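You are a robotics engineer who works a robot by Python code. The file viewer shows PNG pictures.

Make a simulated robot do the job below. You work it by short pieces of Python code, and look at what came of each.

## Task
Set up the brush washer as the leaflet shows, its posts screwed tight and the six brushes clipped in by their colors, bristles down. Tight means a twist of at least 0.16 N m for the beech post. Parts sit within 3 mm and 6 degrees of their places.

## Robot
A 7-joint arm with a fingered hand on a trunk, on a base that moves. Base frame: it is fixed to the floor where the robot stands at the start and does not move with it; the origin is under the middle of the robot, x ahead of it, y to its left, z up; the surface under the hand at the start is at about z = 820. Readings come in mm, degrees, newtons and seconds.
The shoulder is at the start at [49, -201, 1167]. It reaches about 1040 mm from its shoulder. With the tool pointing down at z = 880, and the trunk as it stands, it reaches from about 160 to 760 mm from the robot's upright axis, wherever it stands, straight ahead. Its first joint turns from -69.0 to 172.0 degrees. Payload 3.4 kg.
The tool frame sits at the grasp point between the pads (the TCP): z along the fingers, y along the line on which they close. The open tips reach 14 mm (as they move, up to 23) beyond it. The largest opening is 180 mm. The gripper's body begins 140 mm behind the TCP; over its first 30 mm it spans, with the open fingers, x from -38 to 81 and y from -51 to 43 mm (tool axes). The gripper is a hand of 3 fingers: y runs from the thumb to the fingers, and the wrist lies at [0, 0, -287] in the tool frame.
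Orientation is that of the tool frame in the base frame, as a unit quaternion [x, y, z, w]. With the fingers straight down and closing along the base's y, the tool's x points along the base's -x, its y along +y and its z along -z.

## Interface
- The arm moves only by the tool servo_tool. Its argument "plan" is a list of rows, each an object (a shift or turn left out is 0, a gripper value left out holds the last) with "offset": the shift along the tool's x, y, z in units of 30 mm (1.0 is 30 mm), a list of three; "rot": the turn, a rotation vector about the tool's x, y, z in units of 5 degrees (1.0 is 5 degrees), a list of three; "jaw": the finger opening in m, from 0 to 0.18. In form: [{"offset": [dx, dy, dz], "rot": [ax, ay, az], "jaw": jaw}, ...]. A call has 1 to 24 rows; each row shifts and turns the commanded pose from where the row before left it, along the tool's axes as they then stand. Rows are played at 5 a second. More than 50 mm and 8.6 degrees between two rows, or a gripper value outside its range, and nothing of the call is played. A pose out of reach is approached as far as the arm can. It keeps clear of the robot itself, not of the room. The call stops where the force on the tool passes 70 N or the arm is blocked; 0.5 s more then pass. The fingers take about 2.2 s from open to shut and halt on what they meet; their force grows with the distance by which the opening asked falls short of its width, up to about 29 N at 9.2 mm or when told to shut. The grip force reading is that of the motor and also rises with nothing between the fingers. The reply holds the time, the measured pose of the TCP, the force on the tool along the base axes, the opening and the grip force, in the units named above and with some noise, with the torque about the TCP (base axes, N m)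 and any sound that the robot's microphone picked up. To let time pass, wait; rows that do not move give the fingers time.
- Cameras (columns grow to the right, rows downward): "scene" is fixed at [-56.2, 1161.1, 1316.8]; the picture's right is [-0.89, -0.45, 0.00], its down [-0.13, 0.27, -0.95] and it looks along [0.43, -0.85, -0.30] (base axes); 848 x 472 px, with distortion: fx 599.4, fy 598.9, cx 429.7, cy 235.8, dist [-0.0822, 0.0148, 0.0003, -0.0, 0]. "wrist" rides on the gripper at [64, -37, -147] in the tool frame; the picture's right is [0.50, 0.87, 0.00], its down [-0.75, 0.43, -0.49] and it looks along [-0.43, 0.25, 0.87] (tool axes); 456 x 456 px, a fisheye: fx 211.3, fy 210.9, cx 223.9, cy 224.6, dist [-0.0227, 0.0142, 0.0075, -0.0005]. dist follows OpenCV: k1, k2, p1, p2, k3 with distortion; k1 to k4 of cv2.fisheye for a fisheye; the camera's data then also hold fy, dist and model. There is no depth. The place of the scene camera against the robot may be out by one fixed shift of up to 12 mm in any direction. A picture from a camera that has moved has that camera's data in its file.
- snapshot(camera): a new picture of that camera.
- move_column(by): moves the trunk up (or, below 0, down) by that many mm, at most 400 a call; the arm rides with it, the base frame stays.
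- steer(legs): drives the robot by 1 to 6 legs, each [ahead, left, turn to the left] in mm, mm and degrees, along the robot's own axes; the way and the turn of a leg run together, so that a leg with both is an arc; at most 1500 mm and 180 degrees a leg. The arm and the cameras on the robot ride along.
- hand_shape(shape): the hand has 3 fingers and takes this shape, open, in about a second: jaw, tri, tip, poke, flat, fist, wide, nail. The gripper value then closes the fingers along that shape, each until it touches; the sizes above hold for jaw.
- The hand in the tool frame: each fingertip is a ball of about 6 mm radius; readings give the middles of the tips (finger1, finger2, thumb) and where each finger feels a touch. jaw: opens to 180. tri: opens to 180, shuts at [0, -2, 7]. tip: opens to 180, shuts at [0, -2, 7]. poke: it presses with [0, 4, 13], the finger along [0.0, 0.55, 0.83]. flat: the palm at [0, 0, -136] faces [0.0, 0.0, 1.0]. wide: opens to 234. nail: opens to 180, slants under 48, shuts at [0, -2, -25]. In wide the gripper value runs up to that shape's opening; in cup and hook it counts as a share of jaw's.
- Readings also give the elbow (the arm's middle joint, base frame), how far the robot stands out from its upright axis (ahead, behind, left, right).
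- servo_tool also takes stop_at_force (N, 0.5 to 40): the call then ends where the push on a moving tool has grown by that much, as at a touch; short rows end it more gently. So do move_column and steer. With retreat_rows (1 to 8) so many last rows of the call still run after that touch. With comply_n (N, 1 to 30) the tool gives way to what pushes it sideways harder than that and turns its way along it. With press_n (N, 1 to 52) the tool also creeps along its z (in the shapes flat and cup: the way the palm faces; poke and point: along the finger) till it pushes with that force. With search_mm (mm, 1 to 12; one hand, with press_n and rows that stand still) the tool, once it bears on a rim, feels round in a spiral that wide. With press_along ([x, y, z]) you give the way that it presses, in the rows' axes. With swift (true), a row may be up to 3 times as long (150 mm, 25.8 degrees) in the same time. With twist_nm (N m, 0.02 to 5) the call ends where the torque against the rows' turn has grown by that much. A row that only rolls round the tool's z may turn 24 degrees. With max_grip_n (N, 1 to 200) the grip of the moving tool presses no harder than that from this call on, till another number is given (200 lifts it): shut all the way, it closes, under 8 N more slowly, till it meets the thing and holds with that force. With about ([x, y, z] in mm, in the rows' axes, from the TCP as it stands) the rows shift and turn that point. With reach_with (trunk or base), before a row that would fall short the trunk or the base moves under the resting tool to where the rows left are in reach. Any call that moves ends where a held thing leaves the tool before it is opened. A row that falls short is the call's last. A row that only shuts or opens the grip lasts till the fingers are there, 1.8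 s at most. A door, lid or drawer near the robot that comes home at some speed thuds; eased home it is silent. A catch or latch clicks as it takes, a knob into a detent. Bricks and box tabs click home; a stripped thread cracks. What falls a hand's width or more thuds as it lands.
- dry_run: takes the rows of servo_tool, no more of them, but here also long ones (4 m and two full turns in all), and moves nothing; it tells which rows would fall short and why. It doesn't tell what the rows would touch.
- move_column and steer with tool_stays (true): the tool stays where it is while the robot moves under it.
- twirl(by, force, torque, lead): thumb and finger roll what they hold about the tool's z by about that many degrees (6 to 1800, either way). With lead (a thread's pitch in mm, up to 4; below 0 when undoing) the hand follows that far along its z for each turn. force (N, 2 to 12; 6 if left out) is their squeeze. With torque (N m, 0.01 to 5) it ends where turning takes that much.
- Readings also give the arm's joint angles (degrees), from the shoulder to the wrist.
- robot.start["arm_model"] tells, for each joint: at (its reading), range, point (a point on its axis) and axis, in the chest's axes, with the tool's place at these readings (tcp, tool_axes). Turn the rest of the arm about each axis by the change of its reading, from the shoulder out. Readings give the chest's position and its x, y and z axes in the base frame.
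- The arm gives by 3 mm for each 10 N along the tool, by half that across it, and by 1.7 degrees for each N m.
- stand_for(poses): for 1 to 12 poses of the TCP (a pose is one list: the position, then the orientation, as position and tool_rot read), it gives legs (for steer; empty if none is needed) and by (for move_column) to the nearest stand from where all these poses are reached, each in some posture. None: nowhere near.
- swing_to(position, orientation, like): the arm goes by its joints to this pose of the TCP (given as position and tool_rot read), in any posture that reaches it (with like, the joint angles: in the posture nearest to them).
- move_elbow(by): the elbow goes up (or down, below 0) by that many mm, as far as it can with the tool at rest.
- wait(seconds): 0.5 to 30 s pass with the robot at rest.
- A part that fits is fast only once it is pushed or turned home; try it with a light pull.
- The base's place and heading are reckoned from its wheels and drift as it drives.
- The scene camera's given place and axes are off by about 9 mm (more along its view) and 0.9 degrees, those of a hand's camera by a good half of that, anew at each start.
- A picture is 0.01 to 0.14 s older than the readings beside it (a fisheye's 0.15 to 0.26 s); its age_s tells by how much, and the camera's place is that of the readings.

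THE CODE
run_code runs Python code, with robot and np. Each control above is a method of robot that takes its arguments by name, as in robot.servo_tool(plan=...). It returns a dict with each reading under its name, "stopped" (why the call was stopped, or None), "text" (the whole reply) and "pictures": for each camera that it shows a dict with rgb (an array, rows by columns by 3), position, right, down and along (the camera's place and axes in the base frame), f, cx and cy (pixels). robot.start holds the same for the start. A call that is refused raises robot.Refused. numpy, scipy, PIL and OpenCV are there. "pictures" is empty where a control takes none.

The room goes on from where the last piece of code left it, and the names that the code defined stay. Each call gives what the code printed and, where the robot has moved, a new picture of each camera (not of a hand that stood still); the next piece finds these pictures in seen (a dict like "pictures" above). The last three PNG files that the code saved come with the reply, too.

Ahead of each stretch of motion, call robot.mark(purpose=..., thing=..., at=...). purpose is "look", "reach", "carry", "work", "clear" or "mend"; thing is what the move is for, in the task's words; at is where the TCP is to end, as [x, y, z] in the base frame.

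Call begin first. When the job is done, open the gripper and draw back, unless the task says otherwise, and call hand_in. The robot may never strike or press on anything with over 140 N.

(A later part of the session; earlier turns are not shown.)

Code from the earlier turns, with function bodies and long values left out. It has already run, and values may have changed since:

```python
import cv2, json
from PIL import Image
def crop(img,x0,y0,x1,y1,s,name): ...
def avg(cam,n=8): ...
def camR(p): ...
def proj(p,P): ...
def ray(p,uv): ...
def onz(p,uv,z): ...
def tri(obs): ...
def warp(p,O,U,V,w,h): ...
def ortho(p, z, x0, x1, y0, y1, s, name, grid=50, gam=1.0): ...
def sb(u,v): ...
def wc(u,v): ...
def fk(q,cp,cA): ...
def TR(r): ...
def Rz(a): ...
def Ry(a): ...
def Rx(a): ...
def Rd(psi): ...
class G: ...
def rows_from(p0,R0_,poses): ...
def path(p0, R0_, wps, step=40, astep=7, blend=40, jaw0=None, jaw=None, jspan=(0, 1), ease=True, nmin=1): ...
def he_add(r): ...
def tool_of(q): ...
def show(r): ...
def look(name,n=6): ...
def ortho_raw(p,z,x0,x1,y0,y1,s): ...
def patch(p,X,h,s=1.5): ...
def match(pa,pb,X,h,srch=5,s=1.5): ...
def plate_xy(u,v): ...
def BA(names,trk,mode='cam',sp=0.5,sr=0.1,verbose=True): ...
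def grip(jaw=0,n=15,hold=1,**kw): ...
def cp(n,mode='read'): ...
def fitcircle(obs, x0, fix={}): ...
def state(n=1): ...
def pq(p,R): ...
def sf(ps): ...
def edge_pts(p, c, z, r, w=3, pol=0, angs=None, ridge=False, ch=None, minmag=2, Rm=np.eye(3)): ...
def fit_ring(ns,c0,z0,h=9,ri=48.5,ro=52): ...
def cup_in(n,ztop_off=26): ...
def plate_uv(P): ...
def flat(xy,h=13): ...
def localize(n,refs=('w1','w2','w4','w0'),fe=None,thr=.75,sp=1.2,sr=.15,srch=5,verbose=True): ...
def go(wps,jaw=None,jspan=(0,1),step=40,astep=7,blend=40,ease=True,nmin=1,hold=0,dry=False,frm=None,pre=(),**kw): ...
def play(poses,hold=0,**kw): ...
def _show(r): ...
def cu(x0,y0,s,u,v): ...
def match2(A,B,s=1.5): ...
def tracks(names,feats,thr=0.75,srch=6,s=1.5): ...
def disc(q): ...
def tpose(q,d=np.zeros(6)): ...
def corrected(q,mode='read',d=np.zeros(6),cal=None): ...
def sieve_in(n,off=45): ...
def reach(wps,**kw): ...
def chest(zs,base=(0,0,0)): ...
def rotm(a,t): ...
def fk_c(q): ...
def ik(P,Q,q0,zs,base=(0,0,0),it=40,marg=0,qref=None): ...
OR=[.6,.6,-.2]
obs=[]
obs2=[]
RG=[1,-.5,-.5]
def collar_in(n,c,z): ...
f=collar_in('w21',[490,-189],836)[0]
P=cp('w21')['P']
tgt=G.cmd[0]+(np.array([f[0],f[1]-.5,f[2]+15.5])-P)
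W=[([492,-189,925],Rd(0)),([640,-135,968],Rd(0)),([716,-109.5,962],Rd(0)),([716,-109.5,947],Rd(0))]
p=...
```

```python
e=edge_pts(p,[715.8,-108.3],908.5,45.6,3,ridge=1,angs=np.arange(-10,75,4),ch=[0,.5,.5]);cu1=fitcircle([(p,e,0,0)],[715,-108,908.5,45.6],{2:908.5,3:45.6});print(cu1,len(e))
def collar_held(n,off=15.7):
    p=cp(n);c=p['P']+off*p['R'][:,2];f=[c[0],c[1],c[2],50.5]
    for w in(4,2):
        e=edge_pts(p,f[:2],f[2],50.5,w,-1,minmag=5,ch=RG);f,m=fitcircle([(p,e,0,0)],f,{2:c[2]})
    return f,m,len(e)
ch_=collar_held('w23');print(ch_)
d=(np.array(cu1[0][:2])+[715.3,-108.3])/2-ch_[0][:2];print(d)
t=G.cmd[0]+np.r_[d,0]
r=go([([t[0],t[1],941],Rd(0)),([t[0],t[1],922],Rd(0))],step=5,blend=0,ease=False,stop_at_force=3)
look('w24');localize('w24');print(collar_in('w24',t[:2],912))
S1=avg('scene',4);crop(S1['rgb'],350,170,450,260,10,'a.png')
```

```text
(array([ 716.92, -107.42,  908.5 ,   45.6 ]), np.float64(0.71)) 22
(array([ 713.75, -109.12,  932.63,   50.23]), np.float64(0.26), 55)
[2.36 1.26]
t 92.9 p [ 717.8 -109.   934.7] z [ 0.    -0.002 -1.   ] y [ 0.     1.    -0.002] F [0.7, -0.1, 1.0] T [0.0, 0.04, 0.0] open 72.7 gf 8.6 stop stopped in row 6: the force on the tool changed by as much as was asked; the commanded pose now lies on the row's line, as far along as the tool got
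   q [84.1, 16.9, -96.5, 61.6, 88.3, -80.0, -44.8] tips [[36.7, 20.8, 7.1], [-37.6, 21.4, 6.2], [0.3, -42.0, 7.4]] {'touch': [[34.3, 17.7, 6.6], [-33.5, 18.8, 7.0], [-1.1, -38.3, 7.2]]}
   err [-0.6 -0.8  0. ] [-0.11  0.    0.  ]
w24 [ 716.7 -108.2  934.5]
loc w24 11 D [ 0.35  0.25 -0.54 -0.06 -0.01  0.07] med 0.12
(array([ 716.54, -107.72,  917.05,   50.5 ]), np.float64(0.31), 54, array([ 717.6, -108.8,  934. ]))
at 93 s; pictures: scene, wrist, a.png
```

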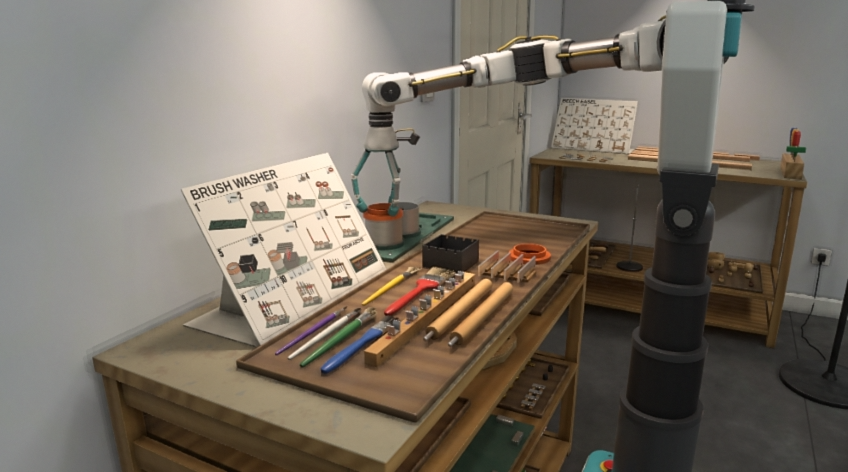

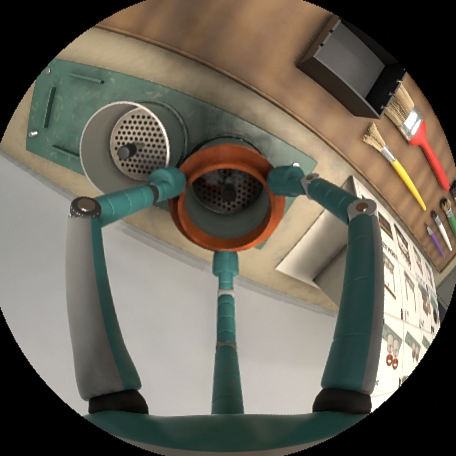

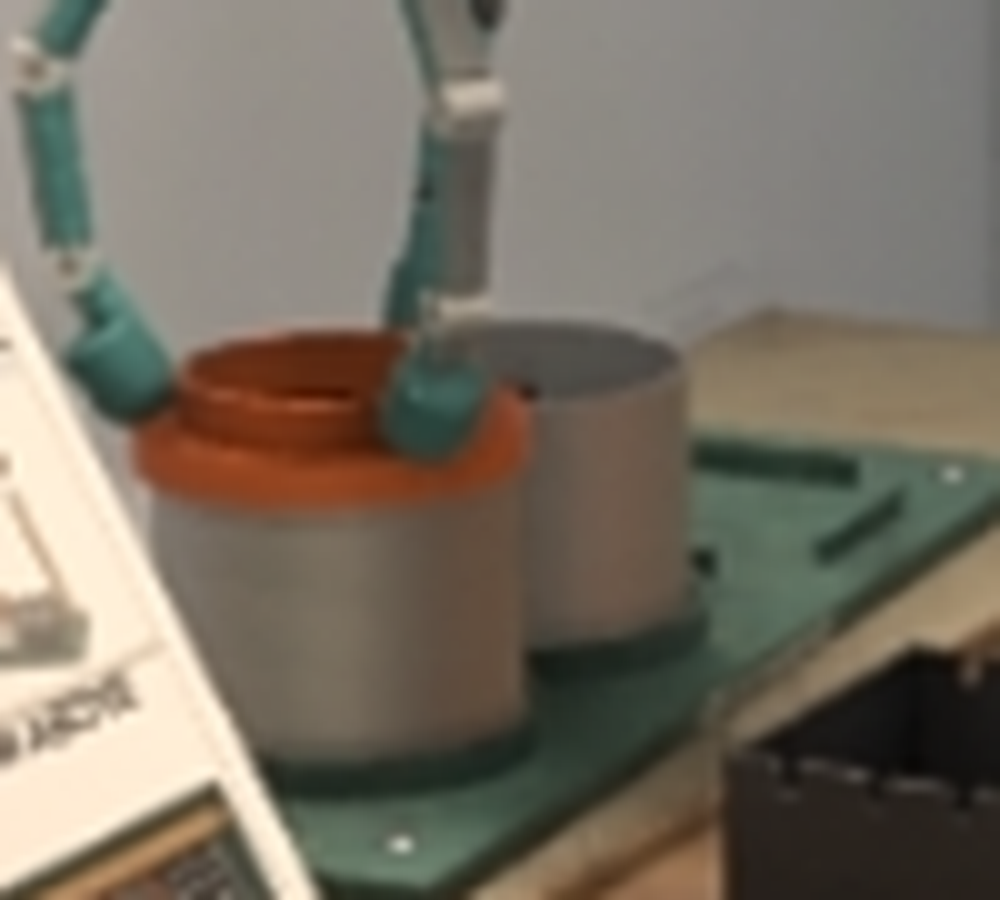

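```python
t=G.cmd[0]+[-1.5,-.6,0]
r=go([([t[0],t[1],935],Rd(0)),([t[0],t[1],922],Rd(0))],step=2.5,blend=0,ease=False,stop_at_force=4)
look('w25');localize('w25');print(collar_in('w25',t[:2],912),collar_held('w25'))
S1=avg('scene',4);crop(S1['rgb'],350,170,450,260,10,'a.png')
```

```text
t 94.3 p [ 717.8 -108.8  933.9] z [ 0.  0. -1.] y [0. 1. 0.] F [0.8, 1.3, 3.6] T [0.03, 0.09, -0.02] open 72.7 gf 8.1 stop stopped in row 4: the force on the tool changed by as much as was asked; the commanded pose now lies on the row's line, as far along as the tool got
   q [84.0, 17.1, -96.2, 61.8, 88.1, -80.0, -44.8] tips [[36.7, 20.8, 7.1], [-38.3, 20.9, 7.2], [0.3, -42.0, 7.4]] {'touch': [[33.4, 18.8, 6.8], [-34.2, 18.9, 6.6], [-1.4, -38.2, 7.1]]}
   err [0.9 0.  0. ] [0. 0. 0.]
w25 [ 717.5 -108.6  933.4]
loc w25 10 D [-0.68 -0.27 -0.14 -0.03  0.04  0.03] med 0.12
(array([ 715.95, -108.05,  916.44,   50.5 ]), np.float64(0.38), 56, array([ 717. , -109.4,  933.4])) (array([ 715.67, -108.43,  917.72,   50.24]), np.float64(0.33), 52)
at 94 s; pictures: scene, wrist, a.png
```

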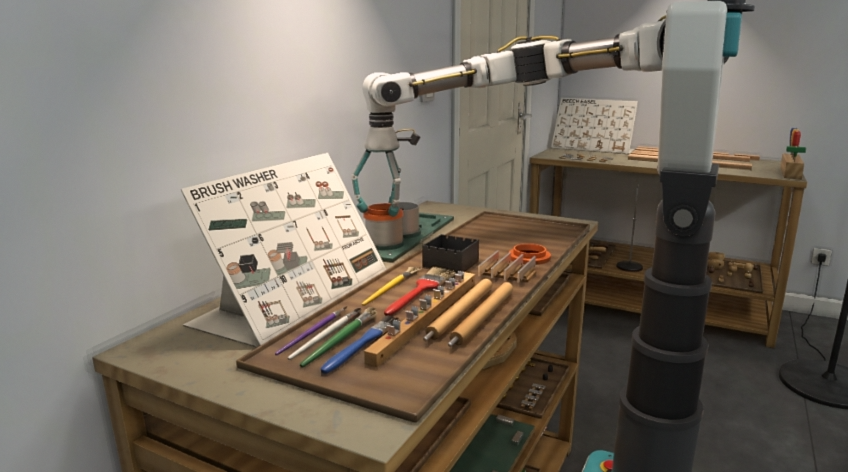

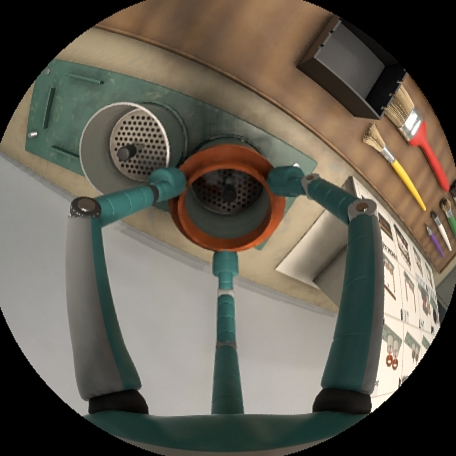

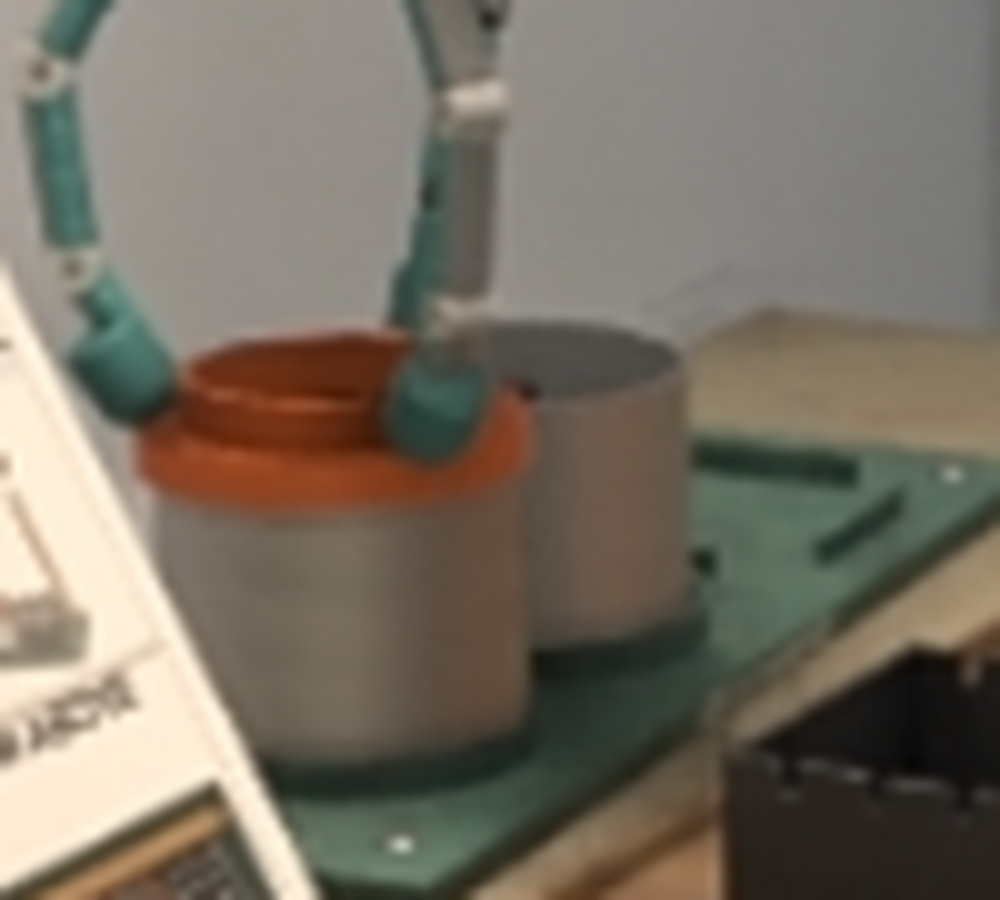

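```python
def toolortho(n,zt,h,s):
    p=cp(n);R=p['R'];O=p['P']+R@np.array([-h,h,zt]);return warp(p,O,-R[:,1]/s,R[:,0]/s,int(2*h*s),int(2*h*s))
A=[toolortho(n,16,62,5) for n in('w22','w23','w25')]
g=lambda im:(255*(im/255.)**.6).astype(np.uint8)
df=np.clip(128+3*(A[2].astype(int)-A[1]),0,255).astype(np.uint8)
Image.fromarray(np.vstack([np.hstack([g(A[0]),g(A[1])]),np.hstack([g(A[2]),df])])).save('a.png')
crop(G.pics['w22']['rgb'],235,0,385,145,8,'b.png')
r=robot.wait(seconds=1);show(r)
```

```text
t 95.3 p [ 717.8 -108.9  933.8] z [ 0.    -0.002 -1.   ] y [ 0.     1.    -0.002] F [0.6, 0.6, 2.6] T [0.05, 0.09, -0.03] open 72.7 gf 8.5 stop None
   q [84.0, 17.2, -96.3, 61.9, 88.1, -79.9, -44.8] tips [[36.7, 20.8, 7.1], [-38.3, 20.9, 7.2], [0.3, -42.0, 7.4]] {'mean force': [0.56, 0.92, 2.24], 'touch': [[33.3, 19.7, 7.3], [-34.4, 18.5, 8.0], [-0.6, -38.5, 6.7]]}
at 95 s; pictures: scene, wrist, a.png, b.png
```

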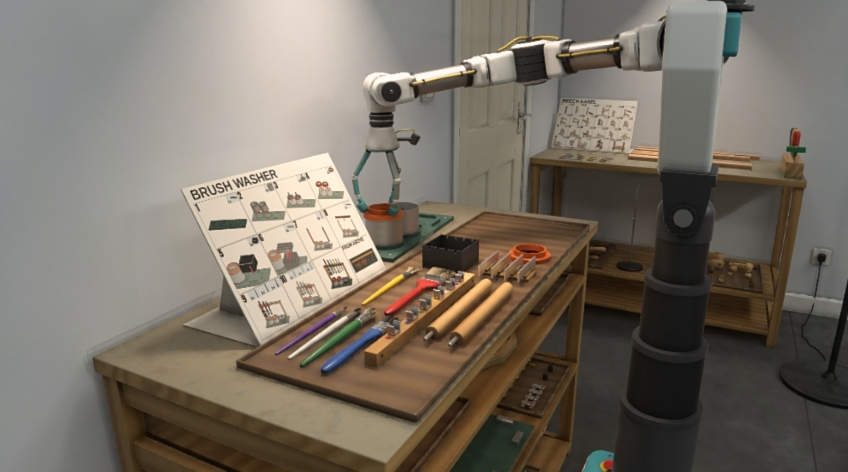

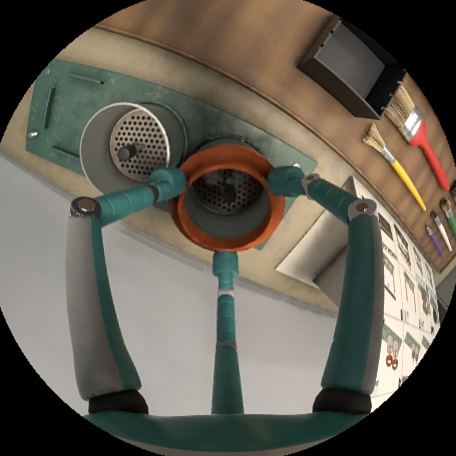

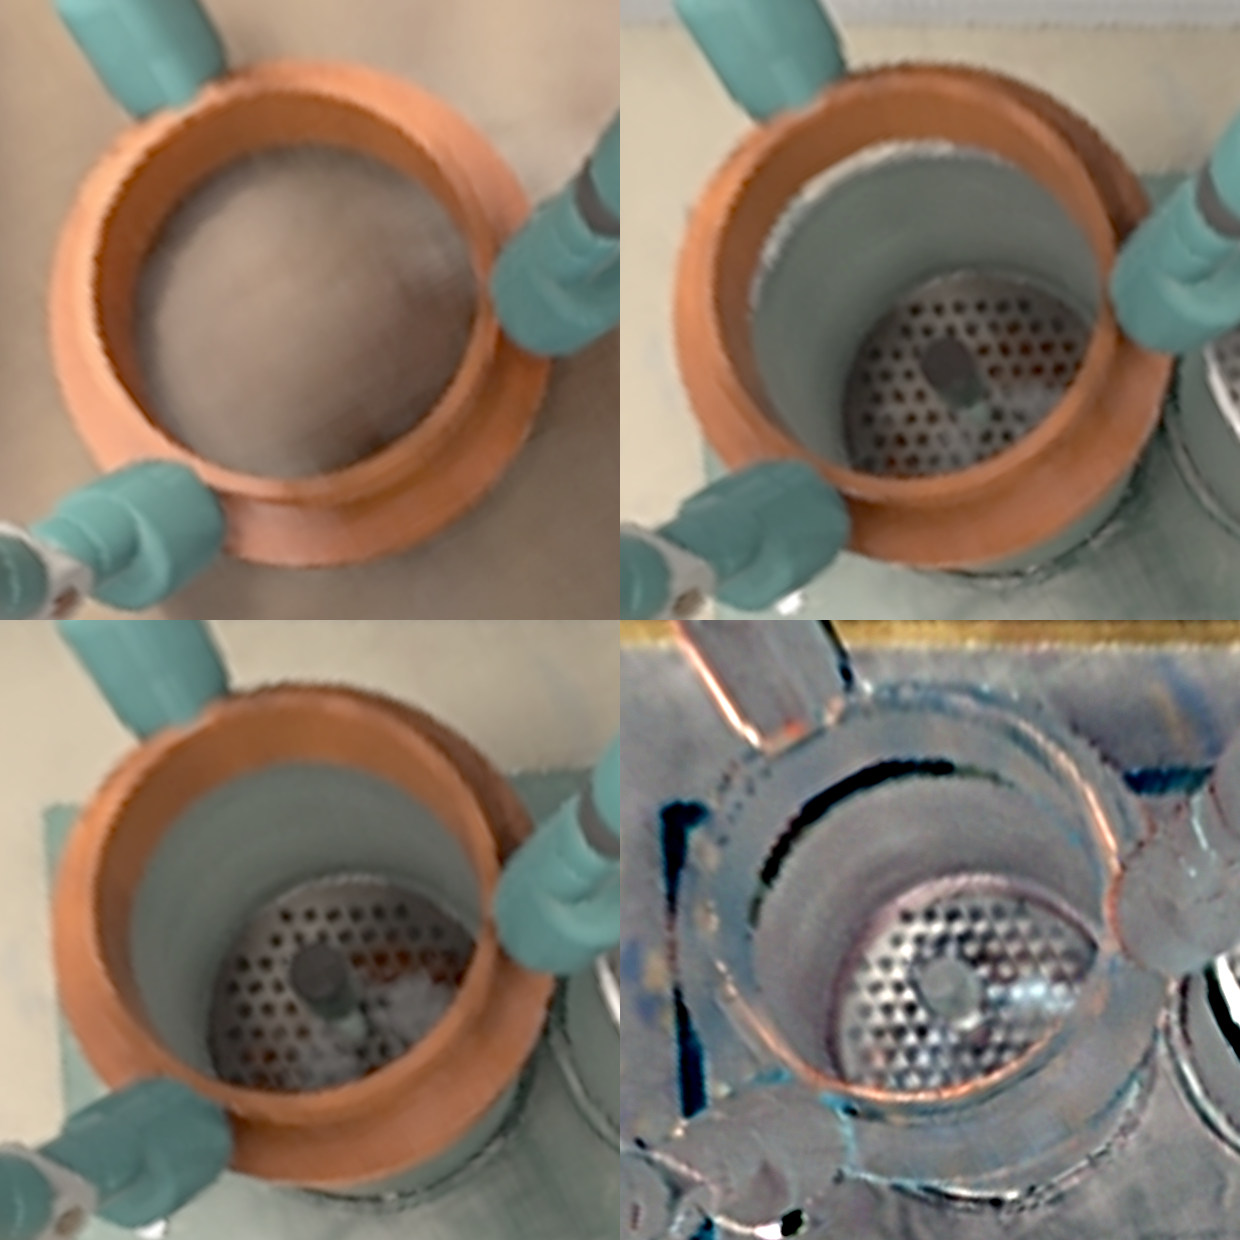

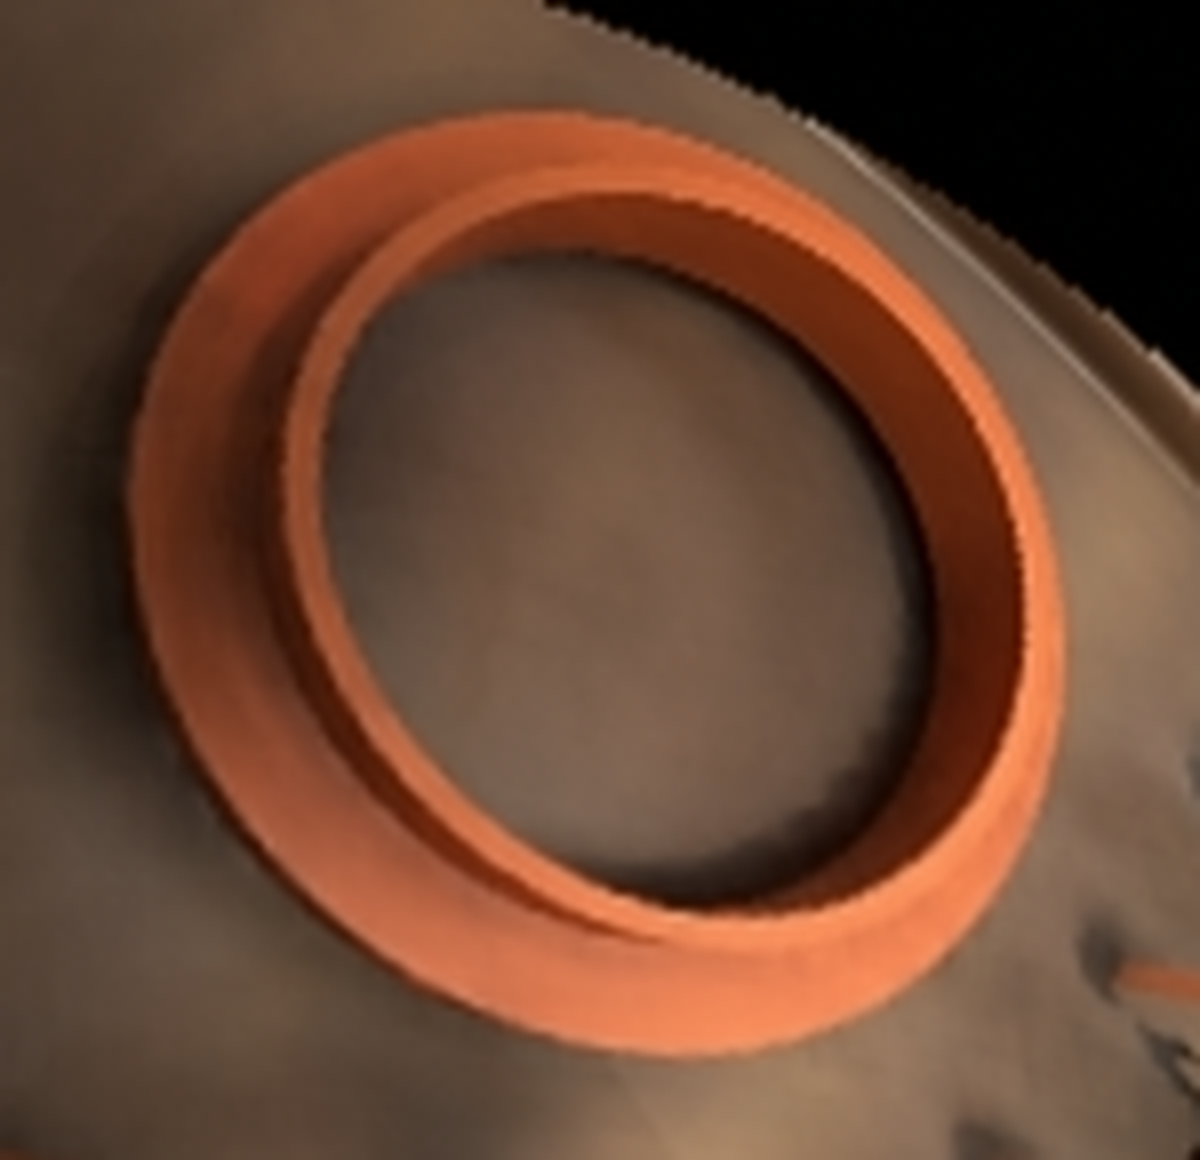

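```python
for n in('w16','w19','w20'):
    localize(n);p=cp(n)
    for c in([715.5,-108.3],[723.5,-215]):
        e=edge_pts(p,c,908.5,45.6,3,ridge=1,minmag=15)
        if len(e)>10: print(n,len(e),fitcircle([(p,e,0,0)],c+[908.5,45.6],{2:908.5}),fitcircle([(p,e,0,0)],c+[908.5,45.6],{3:45.6}))
for n in('w23','w24','w25'):
    p=cp(n);c=[723.5,-215]
    e=edge_pts(p,c,908.5,45.6,3,ridge=1,minmag=15);print(n,len(e),fitcircle([(p,e,0,0)],c+[908.5,45.6],{2:908.5}),fitcircle([(p,e,0,0)],c+[908.5,45.6],{3:45.6}))
```

```text
loc w16 11 D [ 0.04 -0.15  0.52 -0.05  0.04 -0.04] med 0.17
w16 63 (array([ 715.69, -108.32,  908.5 ,   45.41]), np.float64(0.23)) (array([ 715.95, -108.16,  907.94,   45.6 ]), np.float64(0.23))
w16 68 (array([ 723.38, -214.2 ,  908.5 ,   45.68]), np.float64(0.26)) (array([ 723.26, -214.08,  908.73,   45.6 ]), np.float64(0.26))
loc w19 45 D [-1.19  0.04  0.38  0.02  0.16 -0.04] med 0.17
w19 50 (array([ 715.28, -108.37,  908.5 ,   45.75]), np.float64(0.19)) (array([ 715.09, -108.88,  909.25,   45.6 ]), np.float64(0.19))
w19 35 (array([ 723.61, -214.71,  908.5 ,   45.73]), np.float64(0.45)) (array([ 723.43, -214.86,  909.3 ,   45.6 ]), np.float64(0.44))
loc w20 28 D [ 0.63 -0.78 -0.72 -0.03  0.01  0.03] med 0.15
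w20 54 (array([ 715.48, -109.21,  908.5 ,   45.51]), np.float64(0.13)) (array([ 715.58, -108.92,  908.24,   45.6 ]), np.float64(0.13))
w20 61 (array([ 723.62, -214.92,  908.5 ,   45.28]), np.float64(0.21)) (array([ 724.05, -214.66,  907.59,   45.6 ]), np.float64(0.21))
w23 53 (array([ 723.37, -213.5 ,  908.5 ,   45.81]), np.float64(0.13)) (array([ 723.04, -213.2 ,  909.35,   45.6 ]), np.float64(0.13))
w24 53 (array([ 723.25, -213.61,  908.5 ,   45.74]), np.float64(0.12)) (array([ 723.03, -213.4 ,  909.04,   45.6 ]), np.float64(0.12))
w25 52 (array([ 723.28, -213.59,  908.5 ,   45.77]), np.float64(0.15)) (array([ 723.02, -213.34,  909.14,   45.6 ]), np.float64(0.15))
at 95 s; pictures: none, as the robot has not moved
```

```python
def side(p,c,ang,z0,z1,r,s=12,half=22):
    # unroll the cylinder wall of radius r
    aa=np.radians(ang+np.linspace(-half,half,int(2*half*np.pi/180*r*s)));zz=np.arange(z1,z0,-1/s)
    P=np.stack([c[0]+r*np.cos(aa)[None]+0*zz[:,None],c[1]+r*np.sin(aa)[None]+0*zz[:,None],zz[:,None]+0*aa[None]],-1)
    m=proj(p,P).astype(np.float32);im=cv2.remap(p['rgb'],m[...,0],m[...,1],cv2.INTER_CUBIC)
    im=(255*(im/255.)**.55).astype(np.uint8).copy()
    for z in range(int(z0),int(z1)+1,2):
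        y=int((z1-z)*s);cv2.line(im,(0,y),(25,y),(0,255,255),1);cv2.putText(im,str(z),(28,y+4),0,.4,(0,255,255),1)
    return im
ims=[]
for n,c in(('w14',[354,-189]),('w9',[354,-189]),('w13',[354,-189]),('w17',[490,-189]),('w18',[490,-189]),('w19',[490,-189])):
    p=cp(n);f=collar_in(n,c,836)[0];d=p['position'][:2]-f[:2];ims.append(side(p,f,np.degrees(np.arctan2(d[1],d[0])),816,846,50.5));print(n,f,np.degrees(np.arctan2(np.linalg.norm(d)-50,p['position'][2]-830)))
Image.fromarray(np.vstack([np.hstack(ims[:3]),np.hstack(ims[3:])])).save('a.png')
S1=avg('scene',10);crop(S1['rgb'],500,230,560,275,20,'b.png');crop(S1['rgb'],355,190,415,235,20,'c.png')
```

```text
w14 [ 355.19 -189.25  837.01   50.5 ] 33.910445546176966
w9 [ 354.46 -190.03  837.21   50.5 ] 39.19631227494931
w13 [ 354.74 -189.61  837.25   50.5 ] 30.007602384898394
w17 [ 489.1  -189.34  837.18   50.5 ] 32.14475679122624
w18 [ 488.29 -190.33  836.49   50.5 ] 41.10612431189903
w19 [ 489.96 -189.09  836.05   50.5 ] 24.186890425857964
at 95 s; pictures: a.png, b.png, c.png
```

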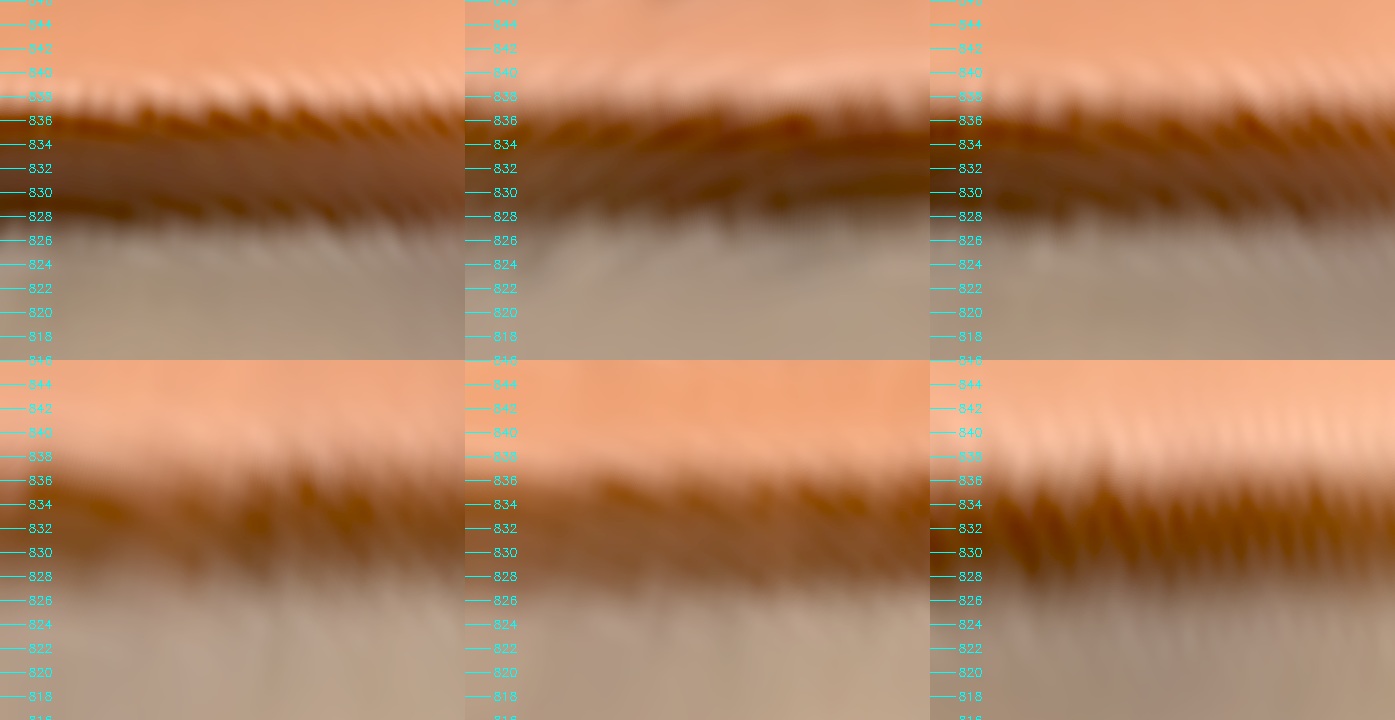

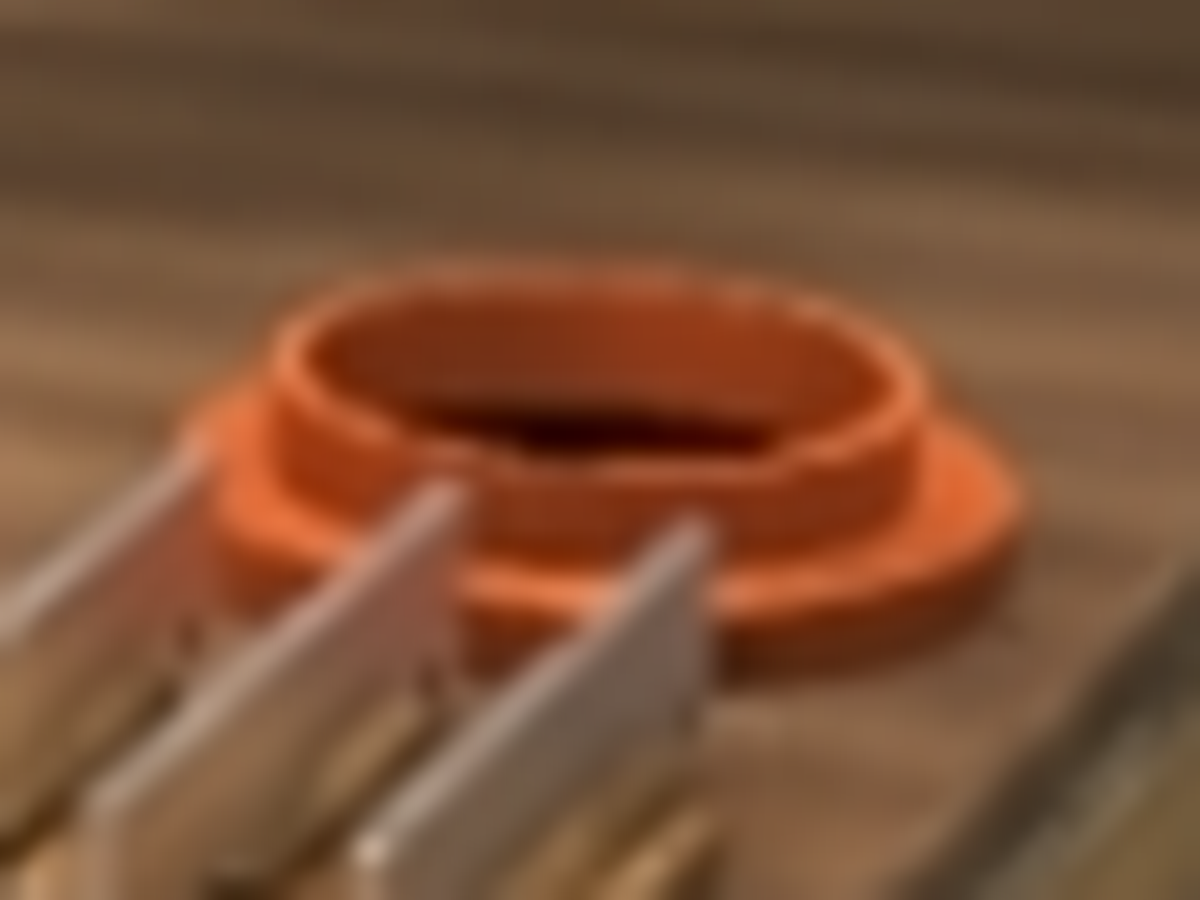

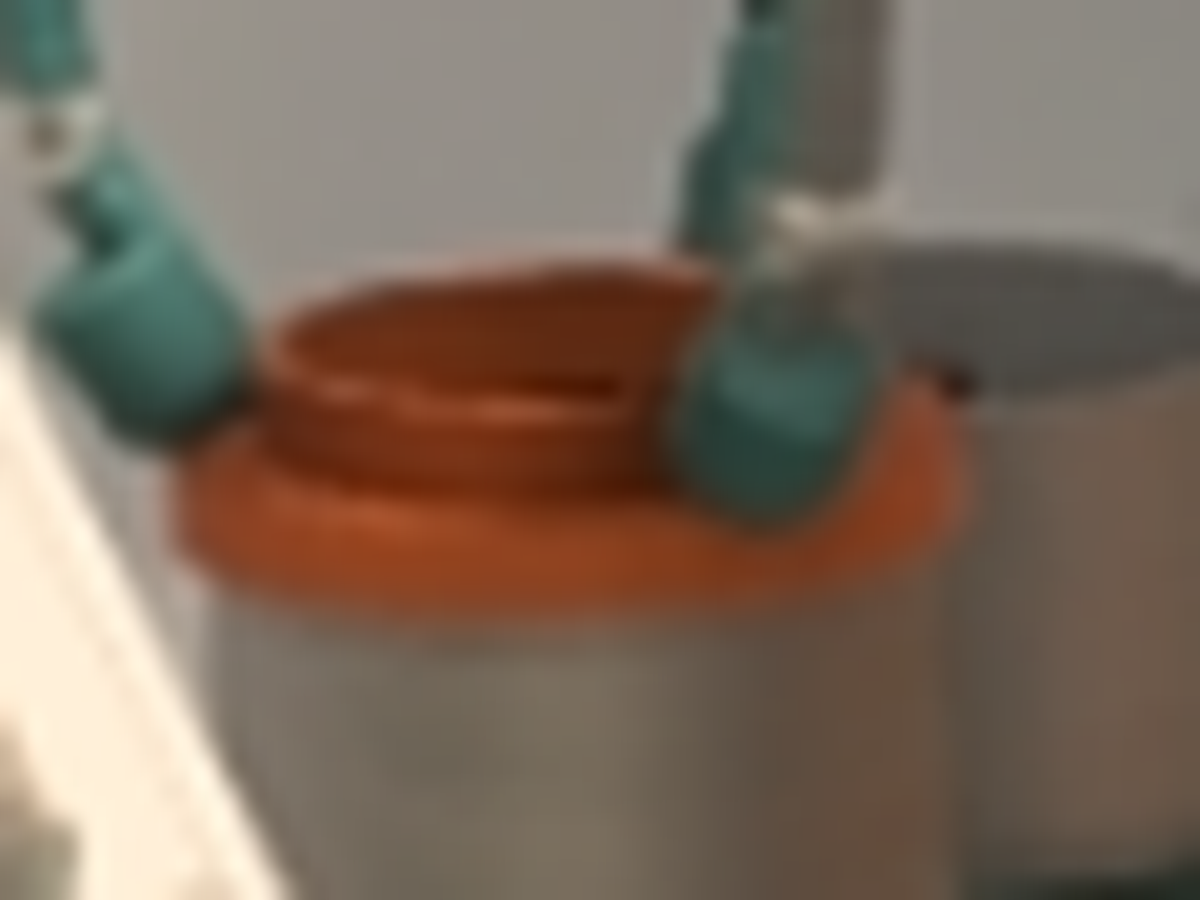

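```python
t=G.cmd[0]+[-1.2,.2,0]
r=go([([t[0],t[1],935.5],Rd(0)),([t[0],t[1],923],Rd(0))],step=2.2,blend=0,ease=False,stop_at_force=5)
look('w26');localize('w26');print(collar_held('w26'))
S1=avg('scene',6);crop(S1['rgb'],355,190,415,235,20,'c.png')
```

```text
t 97.4 p [ 715.5 -107.8  925.3] z [ 0.002 -0.002 -1.   ] y [ 0.     1.    -0.002] F [-1.0, -0.4, 2.1] T [0.02, 0.01, 0.02] open 73.0 gf 8.3 stop stopped in row 7: the force on the tool changed by as much as was asked; the commanded pose now lies on the row's line, as far along as the tool got
   q [83.3, 17.0, -96.2, 61.8, 87.5, -79.5, -44.6] tips [[36.7, 20.8, 7.1], [-36.6, 20.3, 7.3], [0.3, -42.0, 7.4]] {'touch': [[34.0, 19.7, 7.4], [-34.8, 18.6, 6.8], [0.2, -38.5, 7.6]], 'heard': 'snap'}
   err [-0.2  0.8  0. ] [-0.11 -0.11  0.  ]
w26 [ 715.9 -107.6  926.7]
loc w26 11 D [ 0.1  -0.52  0.27 -0.08  0.    0.  ] med 0.13
(array([ 714.55, -108.  ,  910.48,   50.41]), np.float64(0.34), 52)
at 97 s; pictures: scene, wrist, c.png
```

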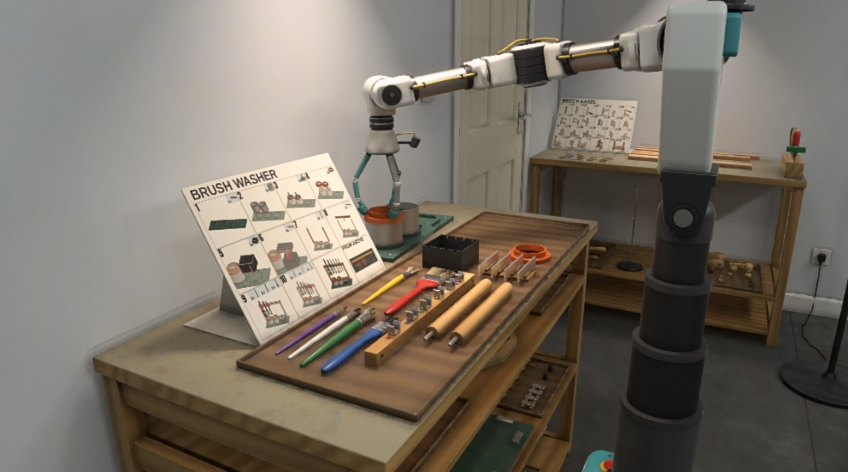

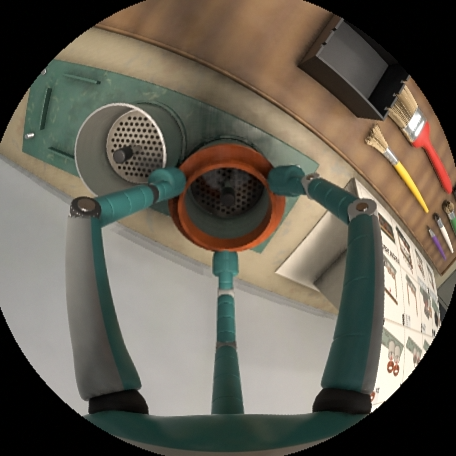

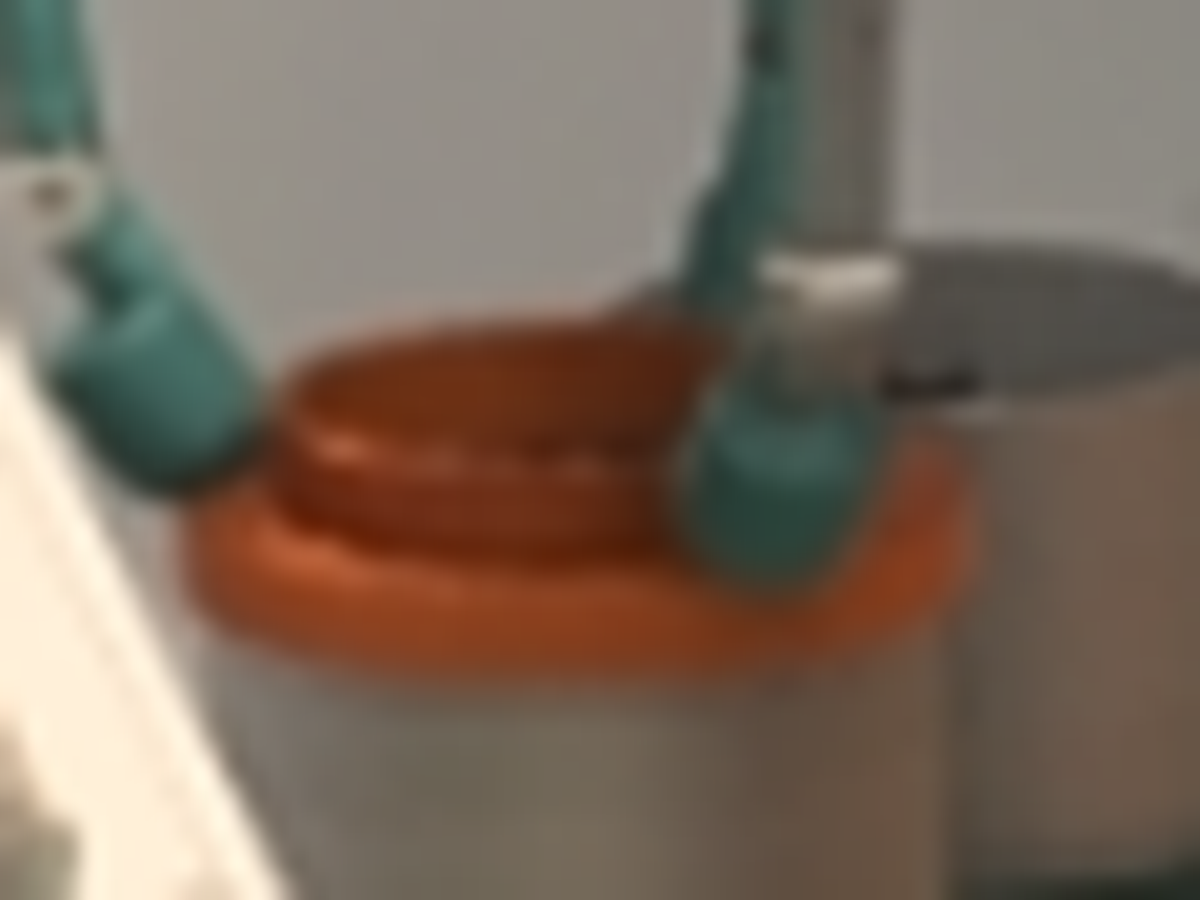

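```python
W=[([715,-109,962],Rd(0)),([410,-182,935],Rd(0)),([356,-189,885],Rd(0))]
if reach(W+[([355,-189,852],None),([360,-189,890],None),([420,-192,930],None),([723,-215,962],None)]):
    robot.mark(purpose='clear',thing='first collar',at=[715,-109,962])
    r=grip(92,8,hold=0)
    robot.mark(purpose='reach',thing='second collar',at=[355,-189,852])
    r=go(W,jaw=100,jspan=(.2,.9),blend=25,step=40,hold=1)
    look('w27');print(collar_in('w27',[355,-189],836))
```

```text
t 98.6 p [ 716.  -108.8  925.3] z [ 0.002 -0.002 -1.   ] y [ 0.     1.    -0.002] F [-0.3, 0.2, 0.3] T [0.01, 0.01, 0.02] open 90.9 gf 0.0 stop None
   q [83.3, 17.1, -96.2, 62.0, 87.4, -79.5, -44.5] tips [[45.5, 25.8, 7.0], [-45.5, 25.7, 7.1], [-0.4, -51.8, 7.5]] {'mean force': [-0.5, -0.1, 0.97]}
t 102.5 p [ 355.9 -189.6  885.1] z [ 0.002 -0.002 -1.   ] y [ 0.     1.    -0.002] F [-0.8, -0.2, 0.0] T [0.01, 0.01, -0.01] open 97.2 gf 0.0 stop None
   q [75.0, 59.8, -107.1, 140.6, 60.7, -77.9, -4.7] tips [[47.7, 28.5, 7.2], [-47.7, 27.9, 7.0], [-0.6, -56.3, 6.8]] {}
   err [-0.1 -0.6  0.1] [-0.11 -0.11  0.  ]
w27 [ 357.  -189.   886.5]
(array([ 353.89, -188.65,  837.07,   50.5 ]), np.float64(0.21), 72, array([ 356.5, -189.7,  885.7]))
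at 103 s; pictures: scene, wrist
```

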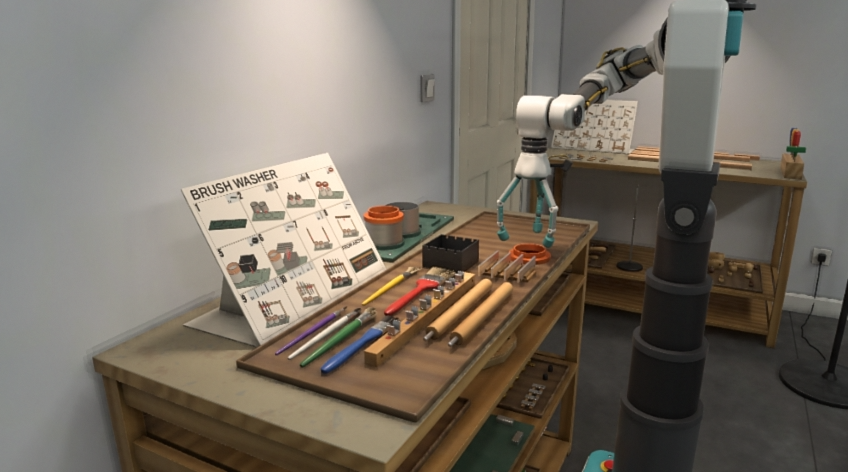

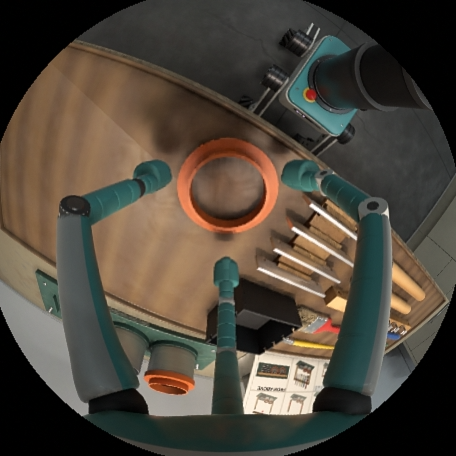

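```python
f=collar_in('w27',[355,-189],836)[0];P=cp('w27')['P']
tgt=G.cmd[0]+(np.array([f[0]+.5,f[1]-.8,f[2]+15.5])-P);print(tgt)
r=go([(tgt,Rd(0))],jaw=90,step=18)
r=grip(70,8)
look('w28');print(collar_held('w28'),cp('w28')['P'])
W=[([362,-189,895],Rd(0)),([640,-210,968],Rd(2)),([724,-215,962],Rd(3)),([724,-215,945],Rd(3))]
if len(r.get('touch',[]))==3 and reach(W+[([724,-215,920],None)]):
    robot.mark(purpose='carry',thing='second collar',at=[724,-215,926])
    r=go(W,step=38,blend=30,hold=2)
    look('w29');localize('w29');p=cp('w29');print(collar_held('w29'),p['P'])
    e=edge_pts(p,[723.3,-213.7],908.5,45.6,3,ridge=1,angs=np.arange(-10,75,4),ch=[0,.5,.5]);print(fitcircle([(p,e,0,0)],[723,-214,908.5,45.6],{2:908.5,3:45.6}),len(e))
    print('collar1',collar_in('w29',[715,-108],910.5))
    ortho(p,908.5,640,800,-280,-30,5,'a.png',grid=20)
```

```text
[ 353.88776743 -188.7007437   851.8790203 ]
t 104.1 p [ 353.7 -189.2  853.6] z [ 0.002 -0.002 -1.   ] y [ 0.     1.    -0.002] F [-0.6, 0.2, -0.3] T [-0.01, 0.02, 0.0] open 89.4 gf 0.0 stop None
   q [71.1, 58.5, -108.8, 137.8, 55.8, -75.6, -4.3] tips [[45.3, 24.7, 6.9], [-44.3, 25.2, 7.2], [0.1, -51.4, 7.1]] {}
   err [-0.2 -0.5  1.7] [-0.11 -0.11  0.  ]
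t 105.3 p [ 353.6 -189.2  853.7] z [ 0.002 -0.002 -1.   ] y [ 0.     1.    -0.002] F [-0.6, -0.7, 0.9] T [0.05, -0.03, -0.02] open 73.1 gf 8.6 stop None
   q [71.1, 58.5, -108.8, 137.9, 55.8, -75.6, -4.4] tips [[37.0, 22.1, 7.6], [-36.9, 21.5, 6.5], [-0.2, -41.5, 7.3]] {'mean force': [0.12, 0.2, 0.25], 'touch': [[34.2, 18.5, 6.3], [-33.3, 20.1, 6.9], [0.1, -38.0, 7.6]]}
w28 [ 354.4 -187.5  852.6]
(array([ 353.58, -187.37,  837.36,   50.61]), np.float64(0.16), 59) [ 354.00969718 -188.78401983  853.0579927 ]
t 109.2 p [ 723.4 -214.7  944.5] z [ 0.004 -0.004 -1.   ] y [-0.052  0.999 -0.004] F [0.6, 0.0, 0.3] T [-0.02, 0.0, 0.01] open 72.8 gf 7.9 stop None
   q [84.6, 26.4, -95.4, 63.3, 88.4, -80.5, -55.6] tips [[37.0, 21.1, 7.2], [-36.9, 21.5, 6.5], [-0.2, -41.5, 7.3]] {'mean force': [0.02, 0.02, -0.13], 'touch': [[34.3, 19.2, 6.7], [-34.0, 18.9, 7.1], [0.3, -37.9, 6.8]]}
   err [-0.6  0.3 -0.5] [-0.22 -0.24 -0.02]
w29 [ 722.9 -214.4  944.2]
loc w29 32 D [-0.09 -0.58  0.26 -0.03  0.    0.01] med 0.13
(array([ 722.27, -215.14,  928.77,   50.48]), np.float64(0.34), 47) [ 723.13159539 -215.55678921  944.46877727]
(array([ 723.  , -214.57,  908.5 ,   45.6 ]), np.float64(0.63)) 22
collar1 (array([ 714.29, -109.02,  912.65,   50.5 ]), np.float64(0.38), 40, array([ 723.1, -215.6,  944.5]))
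at 109 s; pictures: scene, wrist, a.png
```

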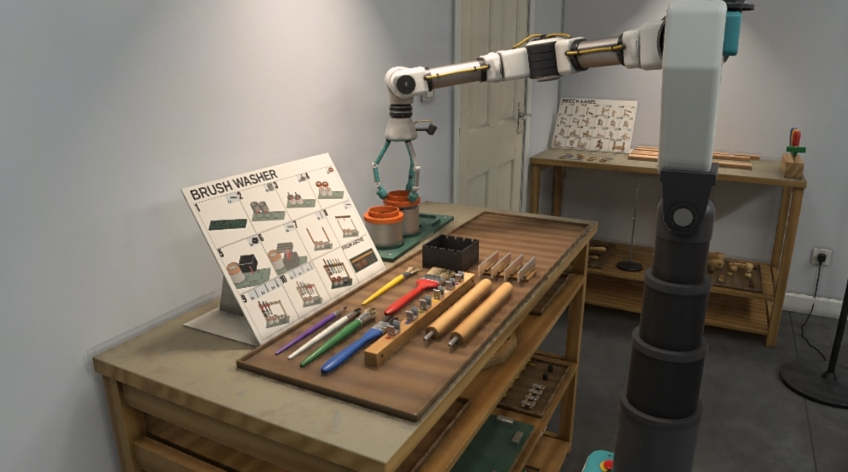

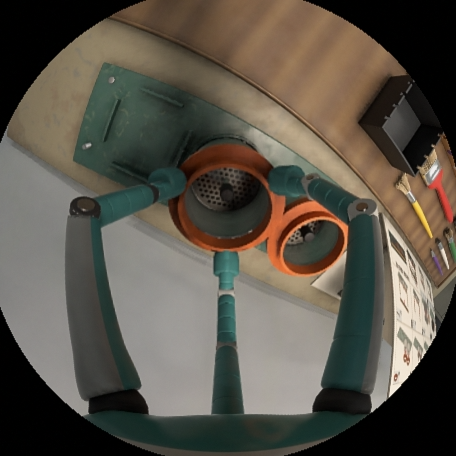

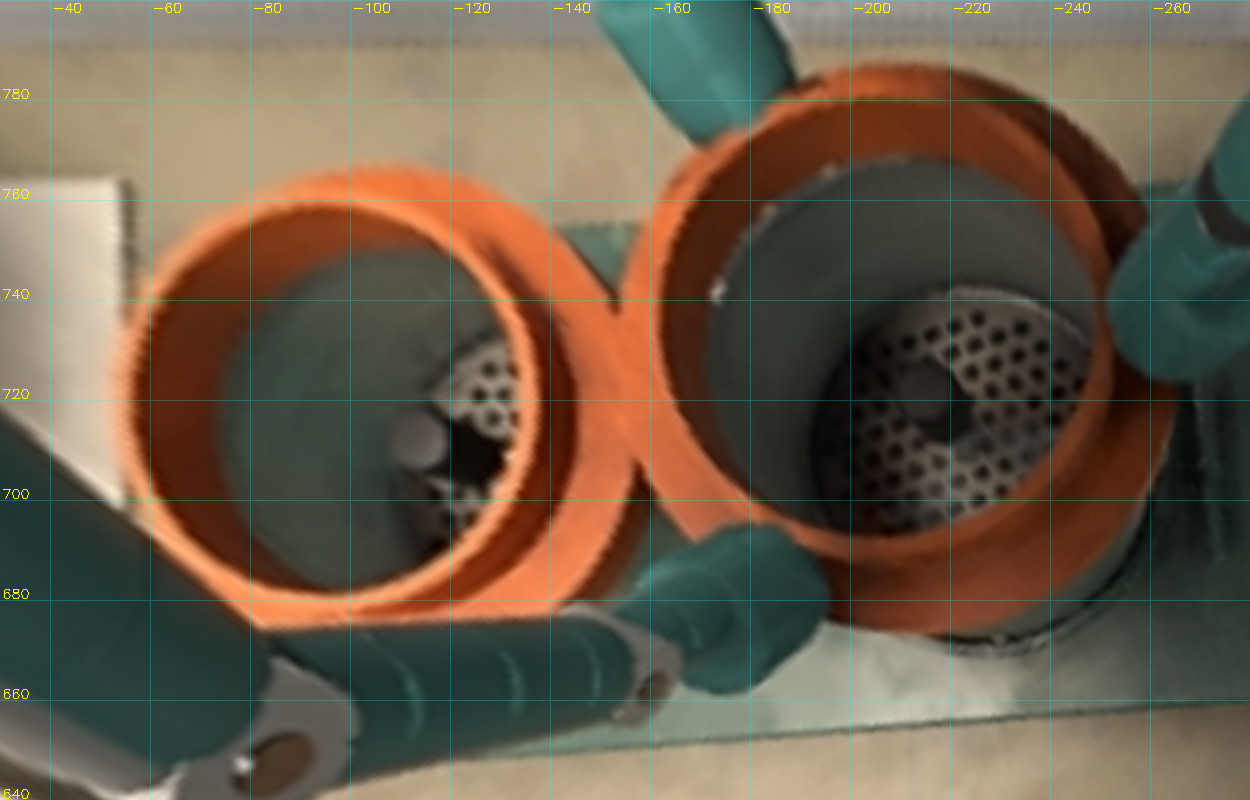

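```python
t=G.cmd[0]+[.3,1.3,0]
r=go([([t[0],t[1],940],Rd(3)),([t[0],t[1],922],Rd(3))],step=3.5,blend=0,ease=False,stop_at_force=5)
look('w30');localize('w30');print(collar_held('w30'))
S1=avg('scene',6);crop(S1['rgb'],355,180,435,240,15,'c.png')
```

```text
t 111.2 p [ 723.6 -215.3  932.5] z [ 0.004 -0.004 -1.   ] y [-0.052  0.999 -0.004] F [-0.1, 0.6, 1.4] T [-0.06, -0.08, -0.02] open 73.0 gf 7.7 stop stopped in row 7: the force on the tool changed by as much as was asked; the commanded pose now lies on the row's line, as far along as the tool got
   q [83.4, 25.6, -95.2, 61.7, 87.8, -79.7, -56.2] tips [[37.0, 21.1, 7.2], [-36.9, 21.0, 6.9], [-0.2, -41.5, 7.3]] {'touch': [[33.9, 19.5, 6.8], [-34.2, 18.9, 7.1], [-0.4, -38.3, 6.6]]}
   err [-0.7 -1.6  0. ] [-0.22 -0.24 -0.02]
w30 [ 723.7 -212.9  932.5]
loc w30 29 D [ 0.22  0.11  0.15 -0.02 -0.04  0.06] med 0.19
(array([ 723.09, -214.07,  916.82,   50.61]), np.float64(0.28), 54)
at 111 s; pictures: scene, wrist, c.png
```

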